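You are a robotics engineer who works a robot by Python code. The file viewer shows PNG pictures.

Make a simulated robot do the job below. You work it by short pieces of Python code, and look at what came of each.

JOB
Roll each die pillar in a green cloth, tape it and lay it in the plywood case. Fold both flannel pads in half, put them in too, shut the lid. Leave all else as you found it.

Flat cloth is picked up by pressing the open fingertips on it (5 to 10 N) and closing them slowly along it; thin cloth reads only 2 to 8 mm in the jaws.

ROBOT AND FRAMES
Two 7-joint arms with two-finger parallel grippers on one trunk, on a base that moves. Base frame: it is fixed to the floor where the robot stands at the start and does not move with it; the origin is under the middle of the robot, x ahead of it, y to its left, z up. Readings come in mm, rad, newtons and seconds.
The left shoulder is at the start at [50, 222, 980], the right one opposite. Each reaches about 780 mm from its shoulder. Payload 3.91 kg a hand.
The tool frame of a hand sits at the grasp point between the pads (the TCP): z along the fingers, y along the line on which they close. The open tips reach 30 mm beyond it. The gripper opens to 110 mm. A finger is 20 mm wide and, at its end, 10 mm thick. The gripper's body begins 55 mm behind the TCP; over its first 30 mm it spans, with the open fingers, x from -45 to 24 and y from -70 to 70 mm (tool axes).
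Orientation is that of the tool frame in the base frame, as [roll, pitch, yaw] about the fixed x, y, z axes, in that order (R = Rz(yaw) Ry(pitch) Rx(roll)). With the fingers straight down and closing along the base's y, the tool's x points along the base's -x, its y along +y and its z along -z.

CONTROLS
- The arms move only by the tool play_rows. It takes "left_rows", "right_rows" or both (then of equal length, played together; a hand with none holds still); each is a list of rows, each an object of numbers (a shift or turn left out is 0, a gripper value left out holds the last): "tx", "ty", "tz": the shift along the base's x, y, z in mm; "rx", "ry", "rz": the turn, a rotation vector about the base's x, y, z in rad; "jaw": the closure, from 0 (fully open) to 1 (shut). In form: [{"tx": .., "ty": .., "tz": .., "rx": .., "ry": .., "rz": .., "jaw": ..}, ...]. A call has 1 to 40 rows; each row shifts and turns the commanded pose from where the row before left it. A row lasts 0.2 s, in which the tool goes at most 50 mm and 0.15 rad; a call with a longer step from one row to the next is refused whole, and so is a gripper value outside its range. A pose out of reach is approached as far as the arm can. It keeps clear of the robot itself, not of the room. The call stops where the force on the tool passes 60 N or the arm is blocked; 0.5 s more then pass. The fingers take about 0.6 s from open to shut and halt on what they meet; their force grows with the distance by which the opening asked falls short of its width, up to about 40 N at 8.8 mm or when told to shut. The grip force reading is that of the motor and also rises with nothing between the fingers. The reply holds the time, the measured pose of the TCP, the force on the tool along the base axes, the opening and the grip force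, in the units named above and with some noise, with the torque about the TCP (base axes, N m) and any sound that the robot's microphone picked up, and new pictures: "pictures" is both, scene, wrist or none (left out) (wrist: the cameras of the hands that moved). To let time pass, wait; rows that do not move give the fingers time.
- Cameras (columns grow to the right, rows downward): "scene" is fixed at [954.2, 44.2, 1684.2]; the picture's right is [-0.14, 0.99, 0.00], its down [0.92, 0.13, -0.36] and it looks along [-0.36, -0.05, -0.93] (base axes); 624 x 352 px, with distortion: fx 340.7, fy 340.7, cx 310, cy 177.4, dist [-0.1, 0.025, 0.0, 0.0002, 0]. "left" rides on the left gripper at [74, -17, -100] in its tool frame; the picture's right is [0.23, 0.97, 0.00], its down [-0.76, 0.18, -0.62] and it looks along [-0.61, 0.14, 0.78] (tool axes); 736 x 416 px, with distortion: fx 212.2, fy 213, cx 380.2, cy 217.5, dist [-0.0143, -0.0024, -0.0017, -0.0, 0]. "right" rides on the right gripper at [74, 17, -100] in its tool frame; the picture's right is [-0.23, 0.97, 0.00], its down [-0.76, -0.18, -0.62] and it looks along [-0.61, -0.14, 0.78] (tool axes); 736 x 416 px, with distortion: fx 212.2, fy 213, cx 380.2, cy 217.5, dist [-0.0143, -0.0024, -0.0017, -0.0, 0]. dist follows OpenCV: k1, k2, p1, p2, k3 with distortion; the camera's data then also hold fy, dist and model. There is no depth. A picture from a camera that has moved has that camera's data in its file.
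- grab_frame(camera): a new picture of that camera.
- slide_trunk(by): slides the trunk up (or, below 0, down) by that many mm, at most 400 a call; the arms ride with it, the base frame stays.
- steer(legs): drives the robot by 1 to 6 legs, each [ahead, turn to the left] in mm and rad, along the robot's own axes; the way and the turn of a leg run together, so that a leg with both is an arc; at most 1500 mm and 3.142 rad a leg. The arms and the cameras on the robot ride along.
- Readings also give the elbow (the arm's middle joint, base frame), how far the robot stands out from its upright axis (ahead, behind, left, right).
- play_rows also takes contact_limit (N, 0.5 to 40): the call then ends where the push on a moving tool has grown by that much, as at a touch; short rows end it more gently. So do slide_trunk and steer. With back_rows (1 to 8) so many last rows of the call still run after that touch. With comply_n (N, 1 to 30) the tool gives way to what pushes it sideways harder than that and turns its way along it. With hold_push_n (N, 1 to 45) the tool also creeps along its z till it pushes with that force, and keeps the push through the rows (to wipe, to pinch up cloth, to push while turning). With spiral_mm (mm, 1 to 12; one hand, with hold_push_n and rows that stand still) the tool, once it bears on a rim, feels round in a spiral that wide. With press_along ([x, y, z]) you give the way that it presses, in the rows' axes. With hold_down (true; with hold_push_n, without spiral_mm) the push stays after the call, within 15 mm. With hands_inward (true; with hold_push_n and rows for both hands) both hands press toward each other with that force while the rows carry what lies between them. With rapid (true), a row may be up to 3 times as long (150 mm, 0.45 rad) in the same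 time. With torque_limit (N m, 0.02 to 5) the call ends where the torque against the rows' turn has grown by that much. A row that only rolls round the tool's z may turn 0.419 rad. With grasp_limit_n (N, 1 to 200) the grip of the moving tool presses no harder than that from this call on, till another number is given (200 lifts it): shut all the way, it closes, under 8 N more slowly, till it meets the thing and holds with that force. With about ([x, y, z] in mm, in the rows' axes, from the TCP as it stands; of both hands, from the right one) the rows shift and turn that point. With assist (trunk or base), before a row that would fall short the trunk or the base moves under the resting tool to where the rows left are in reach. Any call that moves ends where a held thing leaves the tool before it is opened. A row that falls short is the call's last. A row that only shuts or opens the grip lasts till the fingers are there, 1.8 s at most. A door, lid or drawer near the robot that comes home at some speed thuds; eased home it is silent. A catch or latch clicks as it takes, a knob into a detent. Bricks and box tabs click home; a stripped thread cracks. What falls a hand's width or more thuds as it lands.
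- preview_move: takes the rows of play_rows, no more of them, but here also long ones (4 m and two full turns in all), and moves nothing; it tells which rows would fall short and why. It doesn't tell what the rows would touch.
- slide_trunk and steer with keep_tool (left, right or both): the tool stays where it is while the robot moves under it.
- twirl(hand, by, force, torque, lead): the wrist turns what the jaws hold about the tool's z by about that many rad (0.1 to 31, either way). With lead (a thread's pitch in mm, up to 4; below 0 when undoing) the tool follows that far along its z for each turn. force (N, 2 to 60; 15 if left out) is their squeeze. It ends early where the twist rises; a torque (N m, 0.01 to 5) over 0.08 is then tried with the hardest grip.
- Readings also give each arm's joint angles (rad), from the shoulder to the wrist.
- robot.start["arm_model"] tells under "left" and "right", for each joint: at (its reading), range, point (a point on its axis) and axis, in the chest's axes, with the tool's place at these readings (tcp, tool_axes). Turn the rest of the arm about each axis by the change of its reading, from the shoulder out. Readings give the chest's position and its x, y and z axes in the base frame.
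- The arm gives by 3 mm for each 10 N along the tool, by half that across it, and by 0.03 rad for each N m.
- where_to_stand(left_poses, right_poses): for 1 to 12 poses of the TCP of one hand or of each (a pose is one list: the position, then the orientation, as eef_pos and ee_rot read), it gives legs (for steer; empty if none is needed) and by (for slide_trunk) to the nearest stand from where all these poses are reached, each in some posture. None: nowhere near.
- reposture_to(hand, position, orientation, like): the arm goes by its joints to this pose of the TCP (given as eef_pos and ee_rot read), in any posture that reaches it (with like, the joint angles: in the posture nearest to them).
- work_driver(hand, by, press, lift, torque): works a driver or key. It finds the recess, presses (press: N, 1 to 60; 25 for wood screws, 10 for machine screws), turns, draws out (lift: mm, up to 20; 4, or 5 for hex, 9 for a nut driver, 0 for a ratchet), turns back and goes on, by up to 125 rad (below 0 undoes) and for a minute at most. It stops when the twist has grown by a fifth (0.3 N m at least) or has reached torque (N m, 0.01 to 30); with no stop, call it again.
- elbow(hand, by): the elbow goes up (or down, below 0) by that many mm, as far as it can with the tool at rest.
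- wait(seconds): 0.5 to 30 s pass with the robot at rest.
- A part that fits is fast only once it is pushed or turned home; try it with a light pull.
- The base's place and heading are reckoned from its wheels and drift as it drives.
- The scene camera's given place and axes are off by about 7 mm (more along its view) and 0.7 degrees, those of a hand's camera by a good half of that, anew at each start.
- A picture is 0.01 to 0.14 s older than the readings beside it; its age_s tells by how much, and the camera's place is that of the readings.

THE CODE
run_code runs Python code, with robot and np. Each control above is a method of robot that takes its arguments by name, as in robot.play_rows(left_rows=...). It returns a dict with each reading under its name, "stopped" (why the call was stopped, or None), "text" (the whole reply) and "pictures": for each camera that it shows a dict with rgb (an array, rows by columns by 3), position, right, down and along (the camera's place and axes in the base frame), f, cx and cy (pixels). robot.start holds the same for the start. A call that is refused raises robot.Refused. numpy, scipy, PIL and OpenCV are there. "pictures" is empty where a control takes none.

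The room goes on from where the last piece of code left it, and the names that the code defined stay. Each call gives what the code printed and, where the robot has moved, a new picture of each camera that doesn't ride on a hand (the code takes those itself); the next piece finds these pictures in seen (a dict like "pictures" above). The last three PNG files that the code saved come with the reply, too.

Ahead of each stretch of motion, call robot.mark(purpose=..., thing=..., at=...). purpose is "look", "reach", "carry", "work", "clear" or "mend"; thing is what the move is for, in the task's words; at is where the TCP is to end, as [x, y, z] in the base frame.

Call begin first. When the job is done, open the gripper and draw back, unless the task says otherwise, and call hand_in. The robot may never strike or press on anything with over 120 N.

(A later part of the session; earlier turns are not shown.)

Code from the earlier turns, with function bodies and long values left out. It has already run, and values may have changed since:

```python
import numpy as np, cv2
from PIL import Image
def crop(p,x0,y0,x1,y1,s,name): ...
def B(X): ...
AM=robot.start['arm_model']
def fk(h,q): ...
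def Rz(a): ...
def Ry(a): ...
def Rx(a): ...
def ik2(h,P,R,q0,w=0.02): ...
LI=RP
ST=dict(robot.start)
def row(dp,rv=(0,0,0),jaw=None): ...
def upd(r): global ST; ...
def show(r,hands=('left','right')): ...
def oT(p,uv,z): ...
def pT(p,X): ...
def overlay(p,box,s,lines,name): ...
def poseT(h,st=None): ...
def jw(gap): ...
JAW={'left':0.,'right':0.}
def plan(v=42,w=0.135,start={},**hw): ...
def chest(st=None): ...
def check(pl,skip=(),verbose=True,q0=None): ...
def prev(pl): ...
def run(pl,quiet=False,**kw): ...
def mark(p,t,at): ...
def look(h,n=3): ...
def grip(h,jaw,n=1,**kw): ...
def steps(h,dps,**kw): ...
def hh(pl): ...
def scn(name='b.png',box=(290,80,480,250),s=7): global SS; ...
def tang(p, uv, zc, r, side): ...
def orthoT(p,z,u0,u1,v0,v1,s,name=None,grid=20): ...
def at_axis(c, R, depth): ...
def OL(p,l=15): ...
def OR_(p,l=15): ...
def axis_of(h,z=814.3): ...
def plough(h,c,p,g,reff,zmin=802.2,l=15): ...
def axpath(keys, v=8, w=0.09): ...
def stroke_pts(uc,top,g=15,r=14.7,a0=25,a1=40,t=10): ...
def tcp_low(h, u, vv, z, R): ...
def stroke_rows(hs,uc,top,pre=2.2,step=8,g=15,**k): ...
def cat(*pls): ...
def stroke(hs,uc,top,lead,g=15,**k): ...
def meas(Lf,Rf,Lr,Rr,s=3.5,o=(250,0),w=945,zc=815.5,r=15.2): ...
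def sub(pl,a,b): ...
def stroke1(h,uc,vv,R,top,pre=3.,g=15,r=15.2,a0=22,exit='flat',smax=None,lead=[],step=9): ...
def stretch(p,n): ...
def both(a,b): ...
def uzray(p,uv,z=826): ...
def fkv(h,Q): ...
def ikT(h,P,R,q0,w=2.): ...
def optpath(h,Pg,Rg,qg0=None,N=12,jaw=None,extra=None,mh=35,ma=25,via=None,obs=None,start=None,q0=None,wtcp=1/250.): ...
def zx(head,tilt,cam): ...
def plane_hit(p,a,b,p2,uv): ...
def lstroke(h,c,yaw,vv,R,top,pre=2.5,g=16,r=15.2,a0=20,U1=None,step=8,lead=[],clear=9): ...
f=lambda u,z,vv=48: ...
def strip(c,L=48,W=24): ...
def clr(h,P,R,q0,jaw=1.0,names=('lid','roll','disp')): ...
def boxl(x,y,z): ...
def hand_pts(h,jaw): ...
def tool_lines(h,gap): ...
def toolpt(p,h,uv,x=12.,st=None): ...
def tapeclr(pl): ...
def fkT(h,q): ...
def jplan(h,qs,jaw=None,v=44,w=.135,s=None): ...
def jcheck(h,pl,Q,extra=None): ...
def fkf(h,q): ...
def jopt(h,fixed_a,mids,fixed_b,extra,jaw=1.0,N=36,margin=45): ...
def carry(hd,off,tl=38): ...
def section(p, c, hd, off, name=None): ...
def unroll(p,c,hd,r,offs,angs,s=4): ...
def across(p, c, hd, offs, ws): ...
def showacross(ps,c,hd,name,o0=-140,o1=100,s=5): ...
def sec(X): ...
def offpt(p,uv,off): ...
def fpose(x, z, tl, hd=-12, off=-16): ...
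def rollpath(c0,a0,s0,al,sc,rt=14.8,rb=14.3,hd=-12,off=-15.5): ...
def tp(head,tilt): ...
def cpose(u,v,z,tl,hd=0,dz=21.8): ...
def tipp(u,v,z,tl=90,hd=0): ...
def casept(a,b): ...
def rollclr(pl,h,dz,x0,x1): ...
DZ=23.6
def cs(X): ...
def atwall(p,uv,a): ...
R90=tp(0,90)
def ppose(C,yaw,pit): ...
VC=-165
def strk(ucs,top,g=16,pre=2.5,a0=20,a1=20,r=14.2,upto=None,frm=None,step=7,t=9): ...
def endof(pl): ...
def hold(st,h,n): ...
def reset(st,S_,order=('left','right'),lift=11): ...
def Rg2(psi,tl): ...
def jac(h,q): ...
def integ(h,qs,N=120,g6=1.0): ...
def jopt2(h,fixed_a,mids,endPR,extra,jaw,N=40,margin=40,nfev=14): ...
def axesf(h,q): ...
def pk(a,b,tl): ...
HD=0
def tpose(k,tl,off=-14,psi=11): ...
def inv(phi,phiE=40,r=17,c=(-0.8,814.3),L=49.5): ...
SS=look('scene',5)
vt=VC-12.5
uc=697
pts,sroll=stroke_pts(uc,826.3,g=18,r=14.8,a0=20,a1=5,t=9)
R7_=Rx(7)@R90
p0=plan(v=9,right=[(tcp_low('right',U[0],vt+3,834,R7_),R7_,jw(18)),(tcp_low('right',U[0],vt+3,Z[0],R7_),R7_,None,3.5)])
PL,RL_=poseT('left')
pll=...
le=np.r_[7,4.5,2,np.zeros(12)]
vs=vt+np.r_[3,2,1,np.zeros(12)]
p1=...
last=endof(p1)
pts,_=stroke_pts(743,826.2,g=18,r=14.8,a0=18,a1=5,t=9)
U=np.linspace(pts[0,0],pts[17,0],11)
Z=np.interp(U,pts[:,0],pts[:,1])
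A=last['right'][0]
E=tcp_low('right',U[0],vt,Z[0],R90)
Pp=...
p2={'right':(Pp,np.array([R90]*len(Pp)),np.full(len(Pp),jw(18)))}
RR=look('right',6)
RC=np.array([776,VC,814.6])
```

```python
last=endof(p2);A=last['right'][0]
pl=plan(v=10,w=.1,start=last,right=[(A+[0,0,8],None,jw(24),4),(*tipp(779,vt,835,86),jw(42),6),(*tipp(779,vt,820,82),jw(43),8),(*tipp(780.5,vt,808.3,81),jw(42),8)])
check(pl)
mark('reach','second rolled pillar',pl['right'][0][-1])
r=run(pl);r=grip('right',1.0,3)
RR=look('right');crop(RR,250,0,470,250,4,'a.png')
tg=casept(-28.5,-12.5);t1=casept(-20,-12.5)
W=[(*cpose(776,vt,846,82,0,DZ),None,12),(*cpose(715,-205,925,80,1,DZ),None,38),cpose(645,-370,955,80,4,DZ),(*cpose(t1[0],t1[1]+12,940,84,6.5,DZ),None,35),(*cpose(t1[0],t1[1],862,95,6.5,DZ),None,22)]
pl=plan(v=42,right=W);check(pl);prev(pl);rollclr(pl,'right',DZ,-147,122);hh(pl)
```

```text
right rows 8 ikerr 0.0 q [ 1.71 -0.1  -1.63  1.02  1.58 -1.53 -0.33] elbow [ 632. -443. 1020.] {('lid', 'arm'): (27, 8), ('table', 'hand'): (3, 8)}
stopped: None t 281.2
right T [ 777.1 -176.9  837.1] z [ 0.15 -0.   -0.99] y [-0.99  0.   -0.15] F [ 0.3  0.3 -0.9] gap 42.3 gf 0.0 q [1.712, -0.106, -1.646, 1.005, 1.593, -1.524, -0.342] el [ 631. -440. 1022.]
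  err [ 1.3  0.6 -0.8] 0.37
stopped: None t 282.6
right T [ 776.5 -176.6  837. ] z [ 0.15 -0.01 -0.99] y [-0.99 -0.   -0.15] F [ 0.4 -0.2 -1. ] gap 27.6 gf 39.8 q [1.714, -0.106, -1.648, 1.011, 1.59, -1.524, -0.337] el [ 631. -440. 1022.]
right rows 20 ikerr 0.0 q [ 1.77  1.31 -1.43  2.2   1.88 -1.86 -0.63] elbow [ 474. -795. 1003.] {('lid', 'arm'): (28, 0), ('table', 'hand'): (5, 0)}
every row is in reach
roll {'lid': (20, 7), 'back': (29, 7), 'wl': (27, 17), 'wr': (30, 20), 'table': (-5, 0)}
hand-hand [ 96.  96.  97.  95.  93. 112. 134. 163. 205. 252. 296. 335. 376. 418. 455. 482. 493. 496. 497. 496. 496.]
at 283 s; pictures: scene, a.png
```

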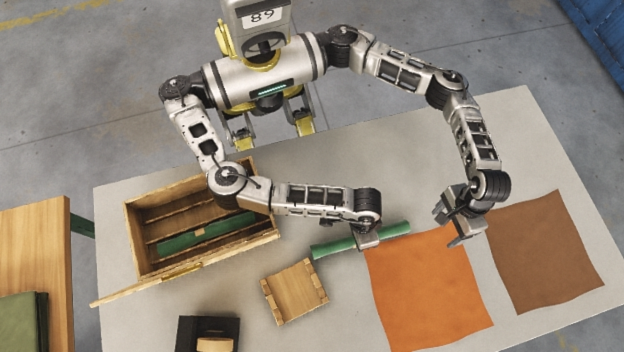

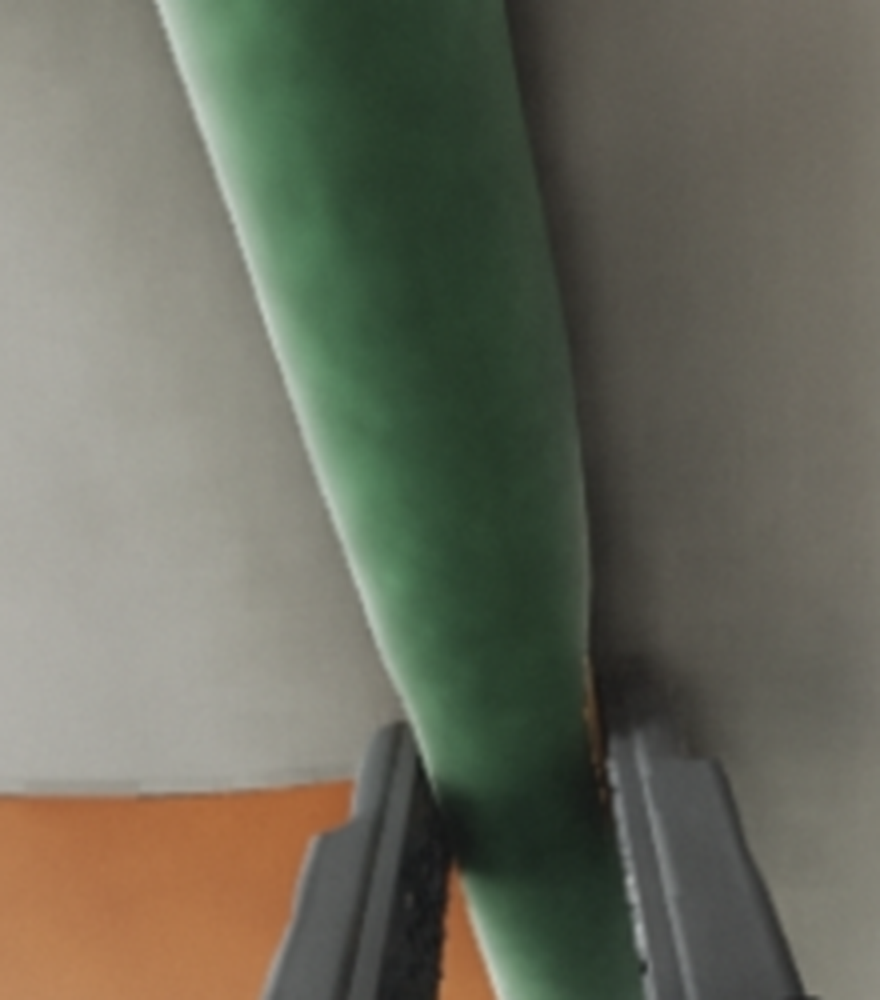

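```python
import inspect
print(endof(pl))
print(poseT('right'),poseT('left'))
print(tg,t1)
```

```text
{'right': (array([ 616.59, -567.45,  885.51]), array([[ 0.11, -0.99, -0.09],
       [-0.99, -0.11, -0.01],
       [-0.  ,  0.09, -1.  ]]))}
(array([ 776.48, -176.55,  837.  ]), array([[ 0.  , -0.99,  0.15],
       [-1.  , -0.  , -0.  ],
       [ 0.  , -0.15, -0.99]])) (array([816.02,  30.34, 903.8 ]), array([[-0.02, -0.99,  0.13],
       [-0.99,  0.  , -0.14],
       [ 0.13, -0.13, -0.98]]))
[ 606.1  -568.65] [ 614.54 -567.68]
at 283 s; pictures: none, as the robot has not moved
```

```python
mark('carry','second wrapped die pillar into the plywood case',cpose(tg[0],tg[1],829,95,6.5,DZ)[0])
r=run(pl)
RR=look('right');Image.fromarray(RR['rgb']).resize((1472,832),Image.LANCZOS).save('a.png')
scn('b.png',(110,145,290,295),6)
```

```text
stopped: None t 287.1
right T [ 616.4 -567.4  886.3] z [-0.09 -0.01 -1.  ] y [-0.99 -0.11  0.09] F [ 0.9 -0.1 -8.9] gap 27.6 gf 40.5 q [1.777, 1.312, -1.436, 2.201, 1.883, -1.859, -0.628] el [ 474. -795. 1004.]
  err [-0.2  0.   0.8] 0.15
at 287 s; pictures: scene, a.png, b.png
```

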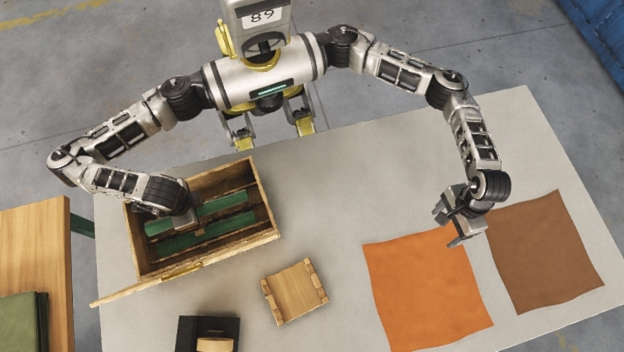

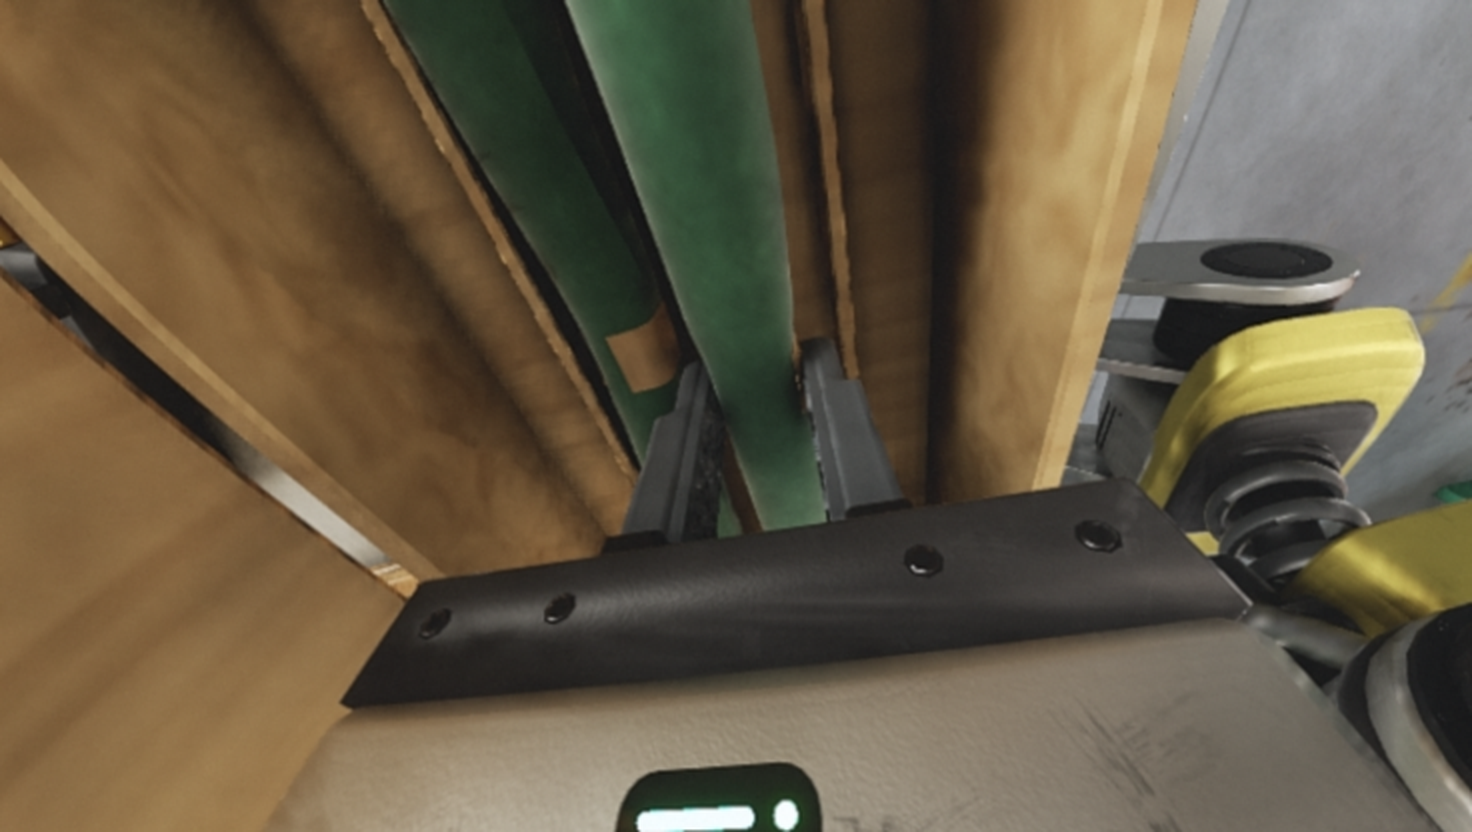

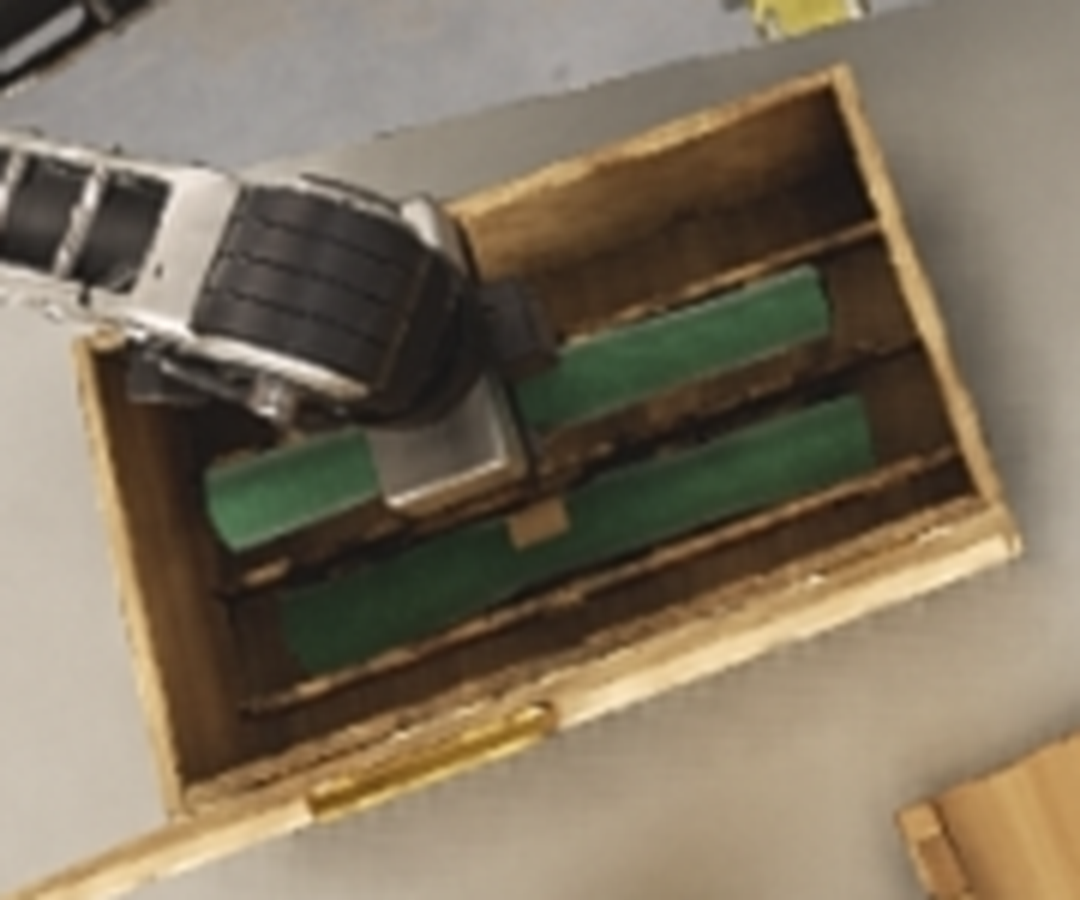

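```python
st=endof(pl)
P1,R1=cpose(*casept(-23,-12.5),846,95,6.5,DZ)
P2,R2=cpose(tg[0],tg[1],834,95,6.5,DZ)
pl2=plan(v=14,start=st,right=[(P1,R1,1.0,14),(P2,R2,1.0,8)])
check(pl2)
r=run(pl2)
print(cs(poseT('right')[0]+DZ*poseT('right')[1][:,2]))
RR=look('right');Image.fromarray(RR['rgb']).resize((1472,832),Image.LANCZOS).save('a.png')
scn('b.png',(110,145,290,295),6)
```

```text
right rows 4 ikerr 0.0 q [ 1.72  1.36 -1.48  2.26  1.82 -1.79 -0.63] elbow [ 464. -801.  996.] {('front', 'hand'): (23, 4), ('table', 'hand'): (26, 4)}
stopped: None t 288.3
right T [ 608.4 -568.6  858.1] z [-0.08 -0.01 -1.  ] y [-0.99 -0.11  0.08] F [-0.6 -0.6 -8.5] gap 27.6 gf 39.8 q [1.714, 1.356, -1.464, 2.26, 1.82, -1.791, -0.632] el [ 463. -800.  996.]
  err [ 0.3 -0.2  0.6] 0.24
[-28.2 -12.7 834.6]
at 288 s; pictures: scene, a.png, b.png
```

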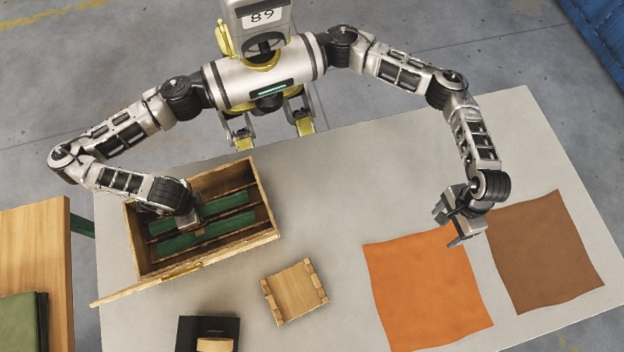

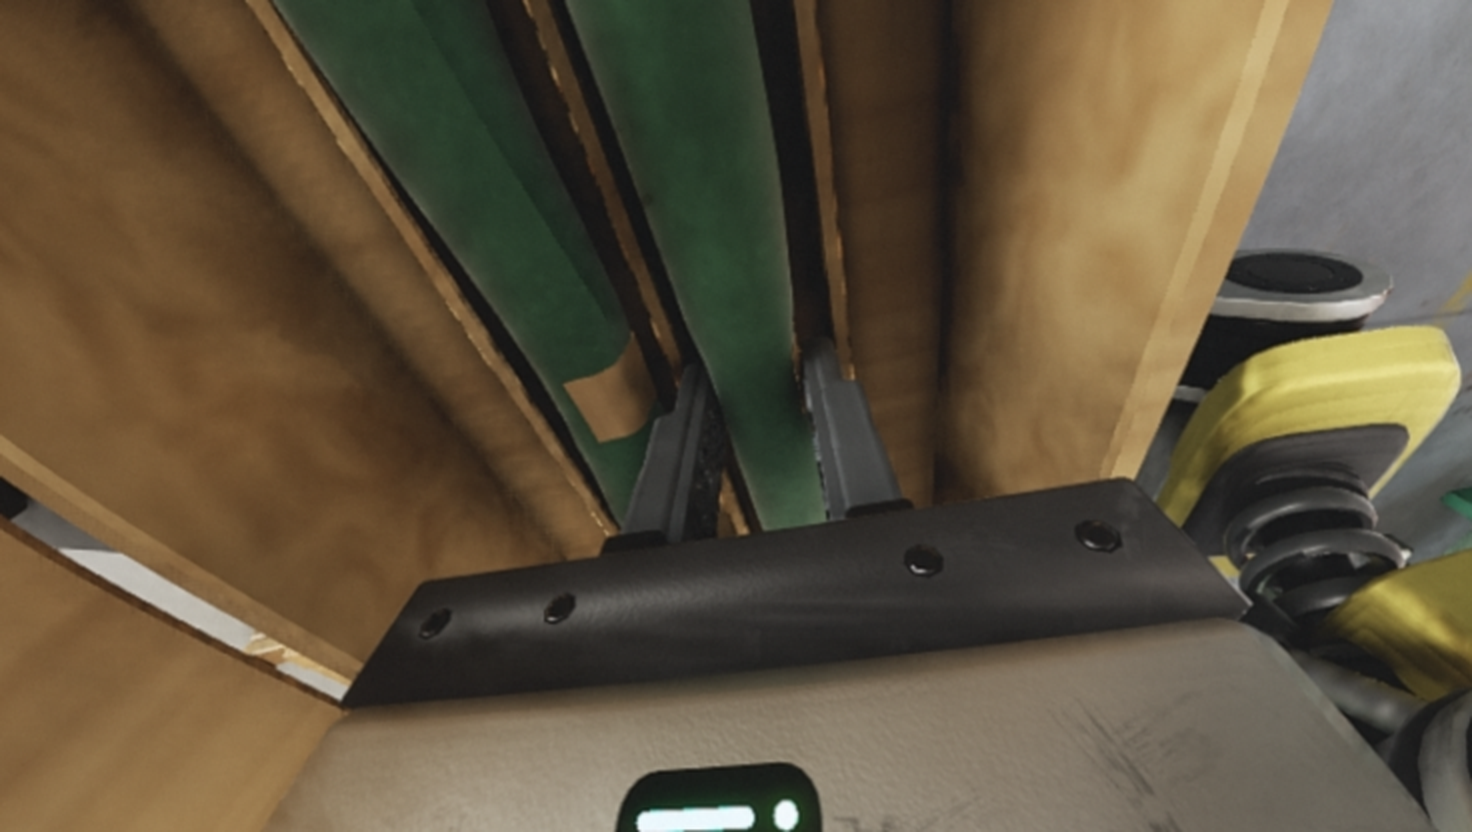

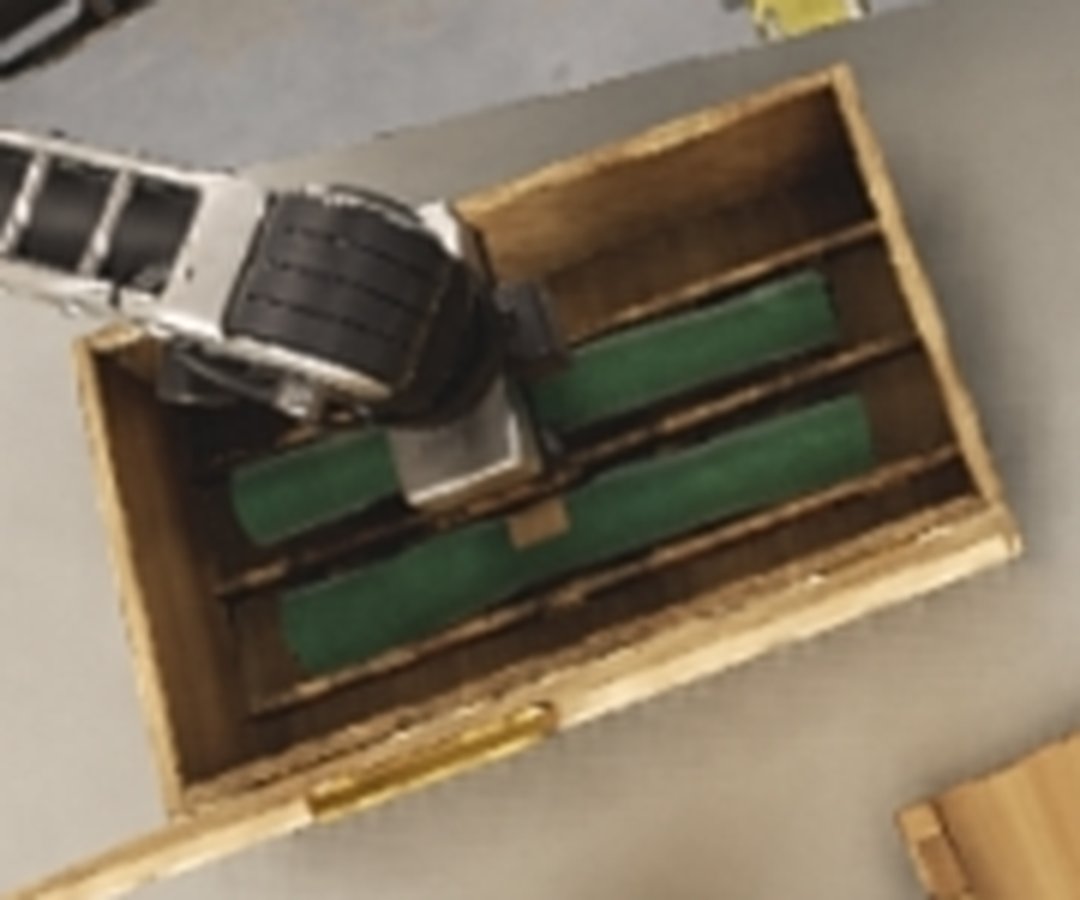

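```python
r=steps('right',[(0,0,-2),(0,0,-2),(0,0,-1.5),(0,0,0),(0,0,0)],contact_limit=6)
print(cs(poseT('right')[0]+DZ*poseT('right')[1][:,2]))
```

```text
stopped: stopped in row 4 (right hand): the force on the tool changed by as much as was asked; the commanded pose now lies on the row's line, as far along as the tool got t 289.6
right T [ 608.4 -568.7  857.1] z [-0.08 -0.01 -1.  ] y [-0.99 -0.11  0.08] F [-0.   0.4 -6.3] gap 27.6 gf 40.2 q [1.71, 1.36, -1.463, 2.265, 1.813, -1.787, -0.632] el [ 463. -800.  995.]
[-28.1 -12.8 833.6]
at 290 s; pictures: scene
```

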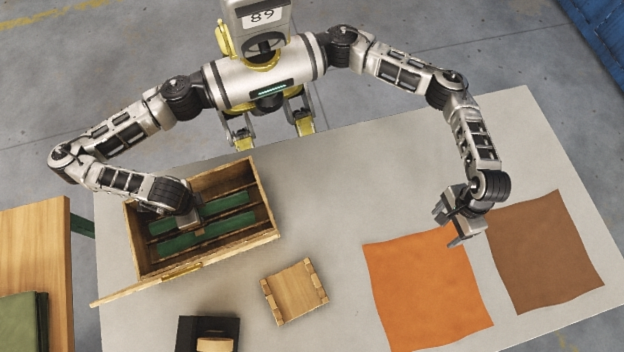

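```python
RR=look('right',6)
im=RR['rgb'][120:280,280:470].astype(float);im=255*(im/255)**0.6
Image.fromarray(im.astype('uint8')).resize((1330,1120),Image.LANCZOS).save('a.png')
P,R=poseT('right')
for s in (-1,1):
    for w in (13.8,23.8):
        X=P+30*R[:,2]+s*w*R[:,1];print(s,w,cs(X))
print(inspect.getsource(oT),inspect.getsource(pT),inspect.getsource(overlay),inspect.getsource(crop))
```

```text
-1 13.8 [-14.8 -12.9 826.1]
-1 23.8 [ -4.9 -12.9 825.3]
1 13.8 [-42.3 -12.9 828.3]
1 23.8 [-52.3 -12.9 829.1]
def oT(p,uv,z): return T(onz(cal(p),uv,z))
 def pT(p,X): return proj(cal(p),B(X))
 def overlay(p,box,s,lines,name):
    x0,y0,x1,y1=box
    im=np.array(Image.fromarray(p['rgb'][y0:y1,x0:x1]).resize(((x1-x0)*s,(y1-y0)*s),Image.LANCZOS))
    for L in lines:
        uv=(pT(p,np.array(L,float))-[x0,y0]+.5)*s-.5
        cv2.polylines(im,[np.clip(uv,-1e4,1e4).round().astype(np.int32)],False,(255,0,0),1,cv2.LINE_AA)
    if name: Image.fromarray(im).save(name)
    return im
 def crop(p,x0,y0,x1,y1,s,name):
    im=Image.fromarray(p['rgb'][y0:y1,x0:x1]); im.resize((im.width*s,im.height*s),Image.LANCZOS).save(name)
at 290 s; pictures: a.png
```

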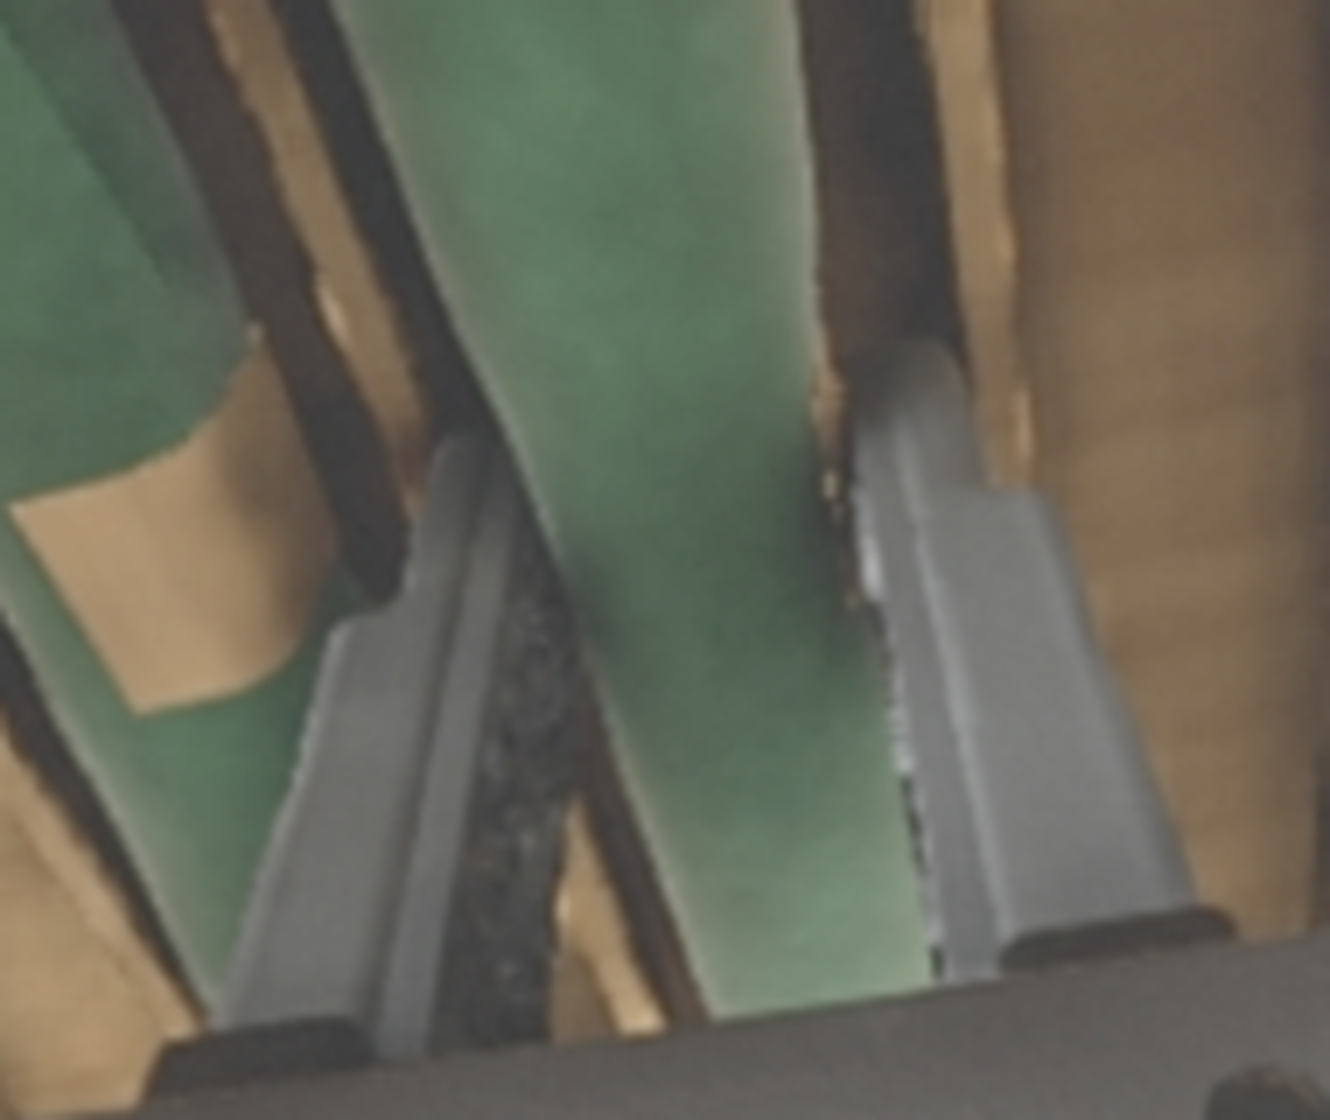

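```python
P,R=poseT('right')
mark('clear','second wrapped die pillar in the case',P+[0,0,45])
r=upd(robot.play_rows(right_rows=[row(B((0,0,1.0)),jaw=jw(26)),row(B((0,0,0.5)),jaw=jw(30)),row(B((0,0,0.5)),jaw=jw(34)),row(B((0,0,0.5)),jaw=jw(38)),row(B((0,0,0.5)),jaw=jw(40))]));JAW['right']=jw(40)
show(r,['right']);print(r['text'][-300:])
RR=look('right');Image.fromarray(RR['rgb']).resize((1472,832),Image.LANCZOS).save('a.png')
```

```text
stopped: None t 291.6
right T [ 608.8 -568.7  859.6] z [-0.08 -0.01 -1.  ] y [-0.99 -0.11  0.08] F [ 0.9 -0.3 -0.7] gap 38.5 gf 0.1 q [1.712, 1.356, -1.457, 2.262, 1.819, -1.794, -0.632] el [ 463. -800.  996.]
s allow a turn about the tool's z of: [3.665, -2.269]
trunk travel left (down, up): [-224.0, 259.0]
robot x, y, heading: [367.1, -181.0, 0.509]
stands out: [640.0, 290.0, 460.0, 570.0]
chest position: [371.5, -181.8, 981.7]
chest axes: [[0.8719, 0.4898, 0.0], [-0.4898, 0.8719, 0.0], [0.0, 0.0, 1.0]]
at 292 s; pictures: scene, a.png
```

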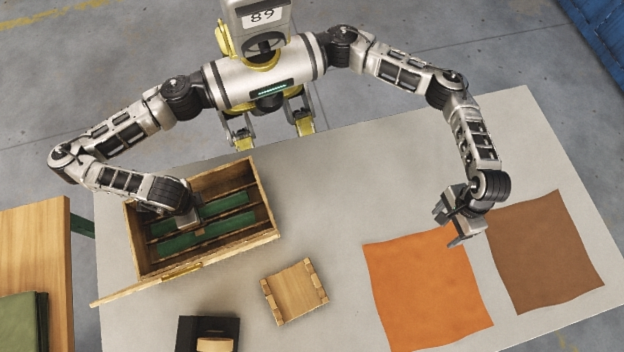

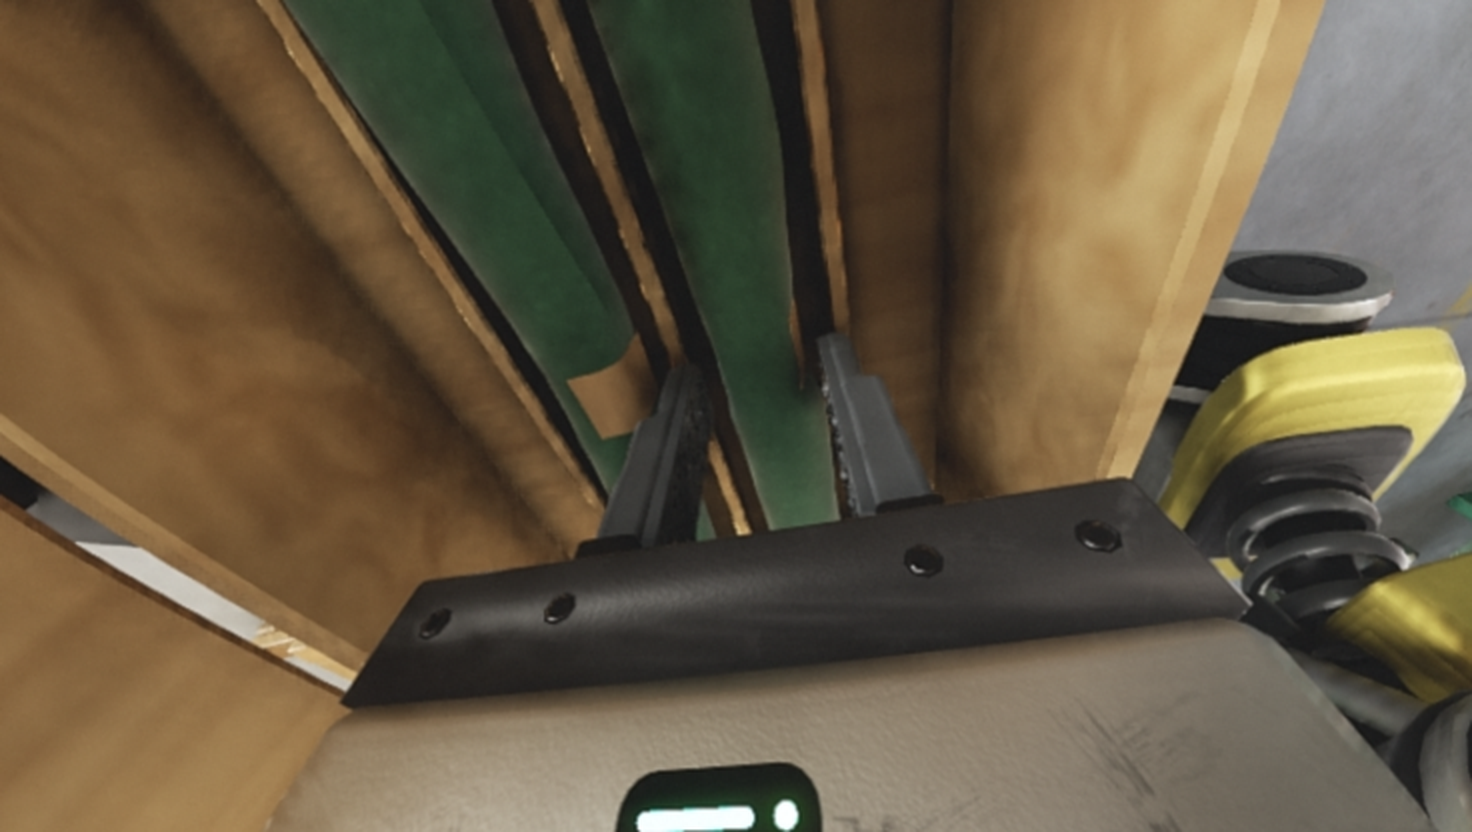

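```python
for h in ('left','right'): print(h,np.round(AM[h]['range'],2).tolist(), AM[h]['slides'], np.round(AM[h]['point'],0).tolist(), AM[h]['tcp'])
print(chest())
```

```text
left [[-1.15, 2.97], [-0.4, 2.57], [-2.57, 2.57], [0.03, 2.51], [-2.86, 2.86], [-2.01, 2.01], [-3.0, 3.0]] [False, False, False, False, False, False, False] [[50.0, 158.0, 0.0], [50.0, 222.0, 0.0], [107.0, 278.0, 40.0], [251.0, 394.0, 138.0], [302.0, 319.0, 160.0], [379.0, 140.0, 188.0], [379.0, 140.0, 133.0]] [378.6, 140.4, -2.4]
right [[-1.15, 2.97], [-0.4, 2.57], [-2.57, 2.57], [0.03, 2.51], [-2.86, 2.86], [-2.01, 2.01], [-3.0, 3.0]] [False, False, False, False, False, False, False] [[50.0, -158.0, 0.0], [50.0, -222.0, 0.0], [99.0, -273.0, 55.0], [226.0, -375.0, 187.0], [283.0, -305.0, 213.0], [380.0, -137.0, 242.0], [380.0, -137.0, 187.0]] [380.1, -135.8, 51.6]
(array([ 273.11, -310.61,  981.7 ]), array([[ 0.99, -0.12,  0.  ],
       [ 0.12,  0.99,  0.  ],
       [ 0.  ,  0.  ,  1.  ]]))
at 292 s; pictures: none, as the robot has not moved
```

```python
c0,Rc0=chest()
def ikc(h,P,R,q0,dz=0,turn=0,w=2.):
    c=c0+[0,0,dz];Rc=Rz(turn)@Rc0
    q,e=ik2(h,Rc.T@(np.array(P,float)-c),Rc.T@R,np.array(q0,float),w)
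    pts=fk(h,q)[2]
    return q,e,pts,pts@Rc.T+c
def hold(h,cen,hd,back,lean,half=100):
    # cen: centre of the pinch line at the fingertips; back: tool leaning back toward the robot
    s=1 if h=='left' else -1
    Rb=Rz(hd)@Ry(-back)
    R=Rb@(Rx(-lean)@LI if h=='left' else Rx(lean)@R90)
    tip=np.array(cen,float)+Rz(hd)@[0,s*half,0]
    return tip-30*R[:,2],R
print(hold('left',(700,-100,800),0,15,15)[1][:,2],hold('right',(700,-100,800),0,15,15)[1][:,2])
ql=np.array(ST['left_joint angles']);qr=np.array(ST['right_joint angles'])
keys=[((740,-90,801),0,0),((740,-90,960),0,10),((620,-90,805),0,20),((640,-100,1040),0,10),((640,-320,1045),3,12),((*casept(20,0),1045),6.5,15),((*casept(65,0),990),6.5,15),((*casept(0,0),920),6.5,15),((*casept(-60,0),850),6.5,15)]
for dz in (0,100,180):
  for lean in (15,25):
    print('dz',dz,'lean',lean);q=ql
    for cen,hd,bk in keys:
        P,R=hold('left',cen,hd,bk,lean)
        q,e,pc,pt=ikc('left',P,R,q,dz)
        print('  ',np.round(cen),'e%.1f'%e,q.round(2),'elb',pc[3].round(0),'wr',pc[5].round(0),'ext',np.linalg.norm(pc[5]-pc[1]).round())
```

```text
[ 0.25 -0.26 -0.93] [ 0.25  0.26 -0.93]
dz 0 lean 15
   [740 -90 801] e0.0 [ 1.51  0.9  -1.37  1.42 -1.39  1.61 -1.15] elb [250. 443.  -9.] wr [508. 320.  32.] ext 469.0
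   [740 -90 960] e0.0 [ 1.78  0.89 -1.25  1.41 -1.34  1.8  -1.09] elb [247. 441.  49.] wr [471. 325. 188.] ext 472.0
   [620 -90 805] e0.0 [ 1.54  1.51 -1.45  2.23 -1.49  1.21 -1.01] elb [ 88. 518.   1.] wr [317. 343.  23.] ext 293.0
   [ 640 -100 1040] e0.0 [ 2.06  1.03 -1.29  1.63 -1.09  1.94 -0.89] elb [197. 467.  85.] wr [371. 326. 268.] ext 430.0
   [ 640 -320 1045] e0.0 [ 2.15  0.55 -1.32  1.75 -1.07  1.66 -0.3 ] elb [269. 361. 148.] wr [329. 107. 271.] ext 406.0
   [ 653. -551. 1045.] e0.0 [ 2.27 -0.18 -1.4   1.22 -1.17  1.53 -0.1 ] elb [270. 150. 189.] wr [ 295. -126.  269.] ext 503.0
   [ 698. -546.  990.] e0.0 [ 2.15 -0.17 -1.5   1.23 -1.25  1.43 -0.15] elb [293. 154. 159.] wr [ 340. -126.  214.] ext 501.0
   [ 633. -553.  920.] e0.0 [ 2.12 -0.14 -1.55  1.59 -1.33  1.29  0.16] elb [299. 162. 152.] wr [ 275. -126.  144.] ext 438.0
   [ 573. -560.  850.] e0.0 [ 2.09 -0.21 -1.63  1.82 -1.47  1.17  0.46] elb [300. 142. 142.] wr [ 215. -126.   74.] ext 392.0
dz 0 lean 25
   [740 -90 801] e0.0 [ 1.45  0.93 -1.31  1.35 -1.26  1.58 -1.25] elb [242. 450. -19.] wr [512. 356.  19.] ext 481.0
   [740 -90 960] e0.0 [ 1.72  0.93 -1.2   1.35 -1.22  1.75 -1.16] elb [240. 449.  37.] wr [478. 360. 175.] ext 482.0
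   [620 -90 805] e0.0 [ 1.48  1.56 -1.44  2.14 -1.28  1.12 -1.24] elb [ 74. 520.   0.] wr [325. 378.  11.] ext 316.0
   [ 640 -100 1040] e0.0 [ 2.02  1.09 -1.29  1.6  -0.98  1.86 -0.95] elb [186. 478.  72.] wr [377. 362. 255.] ext 437.0
   [ 640 -320 1045] e0.0 [ 2.11  0.66 -1.32  1.81 -1.03  1.51 -0.35] elb [259. 391. 130.] wr [334. 143. 258.] ext 392.0
   [ 653. -551. 1045.] e0.0 [ 2.24 -0.04 -1.41  1.4  -1.16  1.33 -0.06] elb [281. 190. 186.] wr [298. -90. 256.] ext 474.0
   [ 698. -546.  990.] e0.0 [ 2.12 -0.03 -1.51  1.4  -1.25  1.23 -0.12] elb [303. 192. 156.] wr [343. -90. 201.] ext 473.0
   [ 633. -553.  920.] e0.0 [ 2.1  -0.02 -1.58  1.74 -1.39  1.08  0.2 ] elb [306. 197. 151.] wr [278. -90. 131.] ext 408.0
   [ 573. -560.  850.] e0.0 [ 2.07 -0.1  -1.66  1.96 -1.62  0.99  0.54] elb [309. 173. 140.] wr [218. -90.  61.] ext 359.0
dz 100 lean 15
   [740 -90 801] e0.0 [ 1.33  0.89 -1.43  1.4  -1.47  1.41 -1.21] elb [247. 442. -45.] wr [508. 320. -68.] ext 473.0
   [740 -90 960] e0.0 [ 1.58  0.99 -1.3   1.57 -1.41  1.58 -1.1 ] elb [229. 460.   7.] wr [471. 325.  88.] ext 442.0
   [620 -90 805] e0.0 [ 1.27  1.48 -1.55  2.2  -1.73  0.93 -1.01] elb [ 95. 517. -14.] wr [317. 343. -77.] ext 303.0
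   [ 640 -100 1040] e0.0 [ 1.81  1.19 -1.27  1.89 -1.2   1.73 -0.91] elb [174. 491.  36.] wr [371. 326. 168.] ext 377.0
   [ 640 -320 1045] e0.0 [ 1.91  0.62 -1.33  2.01 -1.28  1.54 -0.2 ] elb [287. 381.  89.] wr [329. 107. 171.] ext 347.0
   [ 653. -551. 1045.] e0.0 [ 2.02 -0.14 -1.43  1.49 -1.41  1.44  0.09] elb [311. 160. 131.] wr [ 295. -126.  169.] ext 458.0
   [ 698. -546.  990.] e0.0 [ 1.91 -0.14 -1.53  1.44 -1.5   1.34  0.  ] elb [325. 162.  98.] wr [ 340. -126.  114.] ext 467.0
   [ 633. -553.  920.] e0.0 [ 1.84 -0.16 -1.63  1.7  -1.64  1.25  0.3 ] elb [330. 155.  78.] wr [ 275. -126.   44.] ext 416.0
   [ 573. -560.  850.] e0.0 [ 1.76 -0.25 -1.76  1.84 -1.83  1.21  0.57] elb [329. 129.  49.] wr [ 215. -126.  -26.] ext 386.0
dz 100 lean 25
   [740 -90 801] e0.0 [ 1.27  0.92 -1.36  1.32 -1.31  1.39 -1.36] elb [239. 446. -55.] wr [512. 356. -81.] ext 488.0
   [740 -90 960] e0.0 [ 1.51  1.02 -1.24  1.5  -1.27  1.54 -1.22] elb [221. 467.  -4.] wr [478. 360.  75.] ext 456.0
   [620 -90 805] e0.0 [ 1.19  1.51 -1.5   2.09 -1.43  0.83 -1.32] elb [ 85. 518. -12.] wr [325. 378. -89.] ext 329.0
   [ 640 -100 1040] e0.0 [ 1.74  1.25 -1.25  1.83 -1.08  1.65 -1.01] elb [158. 499.  25.] wr [377. 362. 155.] ext 388.0
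   [ 640 -320 1045] e0.0 [ 1.85  0.75 -1.31  2.06 -1.25  1.39 -0.28] elb [271. 410.  69.] wr [334. 143. 158.] ext 335.0
   [ 653. -551. 1045.] e0.0 [ 1.98 -0.02 -1.42  1.64 -1.46  1.27  0.12] elb [322. 196. 120.] wr [298. -90. 156.] ext 428.0
   [ 698. -546.  990.] e0.0 [ 1.86 -0.01 -1.53  1.58 -1.55  1.17  0.03] elb [335. 198.  86.] wr [343. -90. 101.] ext 440.0
   [ 633. -553.  920.] e0.0 [ 1.79 -0.04 -1.63  1.84 -1.77  1.11  0.34] elb [340. 190.  63.] wr [278. -90.  31.] ext 388.0
   [ 573. -560.  850.] e0.0 [ 1.67 -0.13 -1.76  1.97 -2.04  1.12  0.63] elb [341. 164.  25.] wr [218. -90. -39.] ext 356.0
dz 180 lean 15
   [740 -90 801] e0.0 [ 1.19  0.83 -1.46  1.3  -1.51  1.26 -1.29] elb [250. 429. -78.] wr [ 508.  320. -148.] ext 491.0
   [740 -90 960] e0.0 [ 1.42  1.02 -1.33  1.62 -1.49  1.41 -1.13] elb [221. 466. -22.] wr [471. 325.   8.] ext 434.0
   [620 -90 805] e0.0 [ 1.04  1.38 -1.57  2.08 -1.92  0.74 -0.98] elb [114. 511. -38.] wr [ 317.  343. -157.] ext 332.0
   [ 640 -100 1040] e0.0 [ 1.56  1.27 -1.25  2.01 -1.33  1.56 -0.94] elb [156. 501.   5.] wr [371. 326.  88.] ext 348.0
   [ 640 -320 1045] e0.0 [ 1.66  0.65 -1.33  2.14 -1.52  1.49 -0.15] elb [297. 387.  27.] wr [329. 107.  91.] ext 316.0
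   [ 653. -551. 1045.] e0.0 [ 1.76 -0.15 -1.44  1.61 -1.68  1.46  0.18] elb [336. 158.  57.] wr [ 295. -126.   89.] ext 434.0
   [ 698. -546.  990.] e0.0 [ 1.66 -0.13 -1.54  1.51 -1.77  1.35  0.06] elb [341. 163.  26.] wr [ 340. -126.   34.] ext 454.0
   [ 633. -553.  920.] e0.0 [ 1.55 -0.16 -1.67  1.7  -1.94  1.31  0.32] elb [340. 154.  -8.] wr [ 275. -126.  -36.] ext 416.0
   [ 573. -560.  850.] e0.0 [ 1.41 -0.24 -1.83  1.78 -2.13  1.28  0.54] elb [330. 133. -49.] wr [ 215. -126. -106.] ext 399.0
dz 180 lean 25
   [740 -90 801] e0.0 [ 1.12  0.84 -1.37  1.19 -1.35  1.26 -1.47] elb [243. 432. -89.] wr [ 512.  356. -161.] ext 507.0
   [740 -90 960] e0.0 [ 1.33  1.05 -1.25  1.53 -1.33  1.37 -1.28] elb [212. 470. -33.] wr [478. 360.  -5.] ext 449.0
   [620 -90 805] e0.0 [ 0.96  1.41 -1.5   1.96 -1.52  0.64 -1.39] elb [106. 513. -38.] wr [ 325.  378. -169.] ext 359.0
   [ 640 -100 1040] e0.0 [ 1.48  1.33 -1.21  1.94 -1.19  1.47 -1.08] elb [139. 507.  -1.] wr [377. 362.  75.] ext 364.0
   [ 640 -320 1045] e0.0 [ 1.58  0.77 -1.28  2.18 -1.5   1.34 -0.25] elb [276. 417.   7.] wr [334. 143.  78.] ext 305.0
   [ 653. -551. 1045.] e0.0 [ 1.69 -0.03 -1.42  1.75 -1.77  1.32  0.19] elb [344. 193.  37.] wr [298. -90.  76.] ext 406.0
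   [ 698. -546.  990.] e0.0 [ 1.58 -0.01 -1.51  1.64 -1.84  1.21  0.07] elb [347. 198.   5.] wr [343. -90.  21.] ext 429.0
   [ 633. -553.  920.] e0.0 [ 1.46 -0.04 -1.65  1.83 -2.08  1.19  0.32] elb [345. 191. -35.] wr [278. -90. -49.] ext 390.0
   [ 573. -560.  850.] e0.0 [ 1.3  -0.1  -1.81  1.9  -2.34  1.2   0.52] elb [332. 173. -83.] wr [ 218.  -90. -119.] ext 374.0
at 292 s; pictures: none, as the robot has not moved
```

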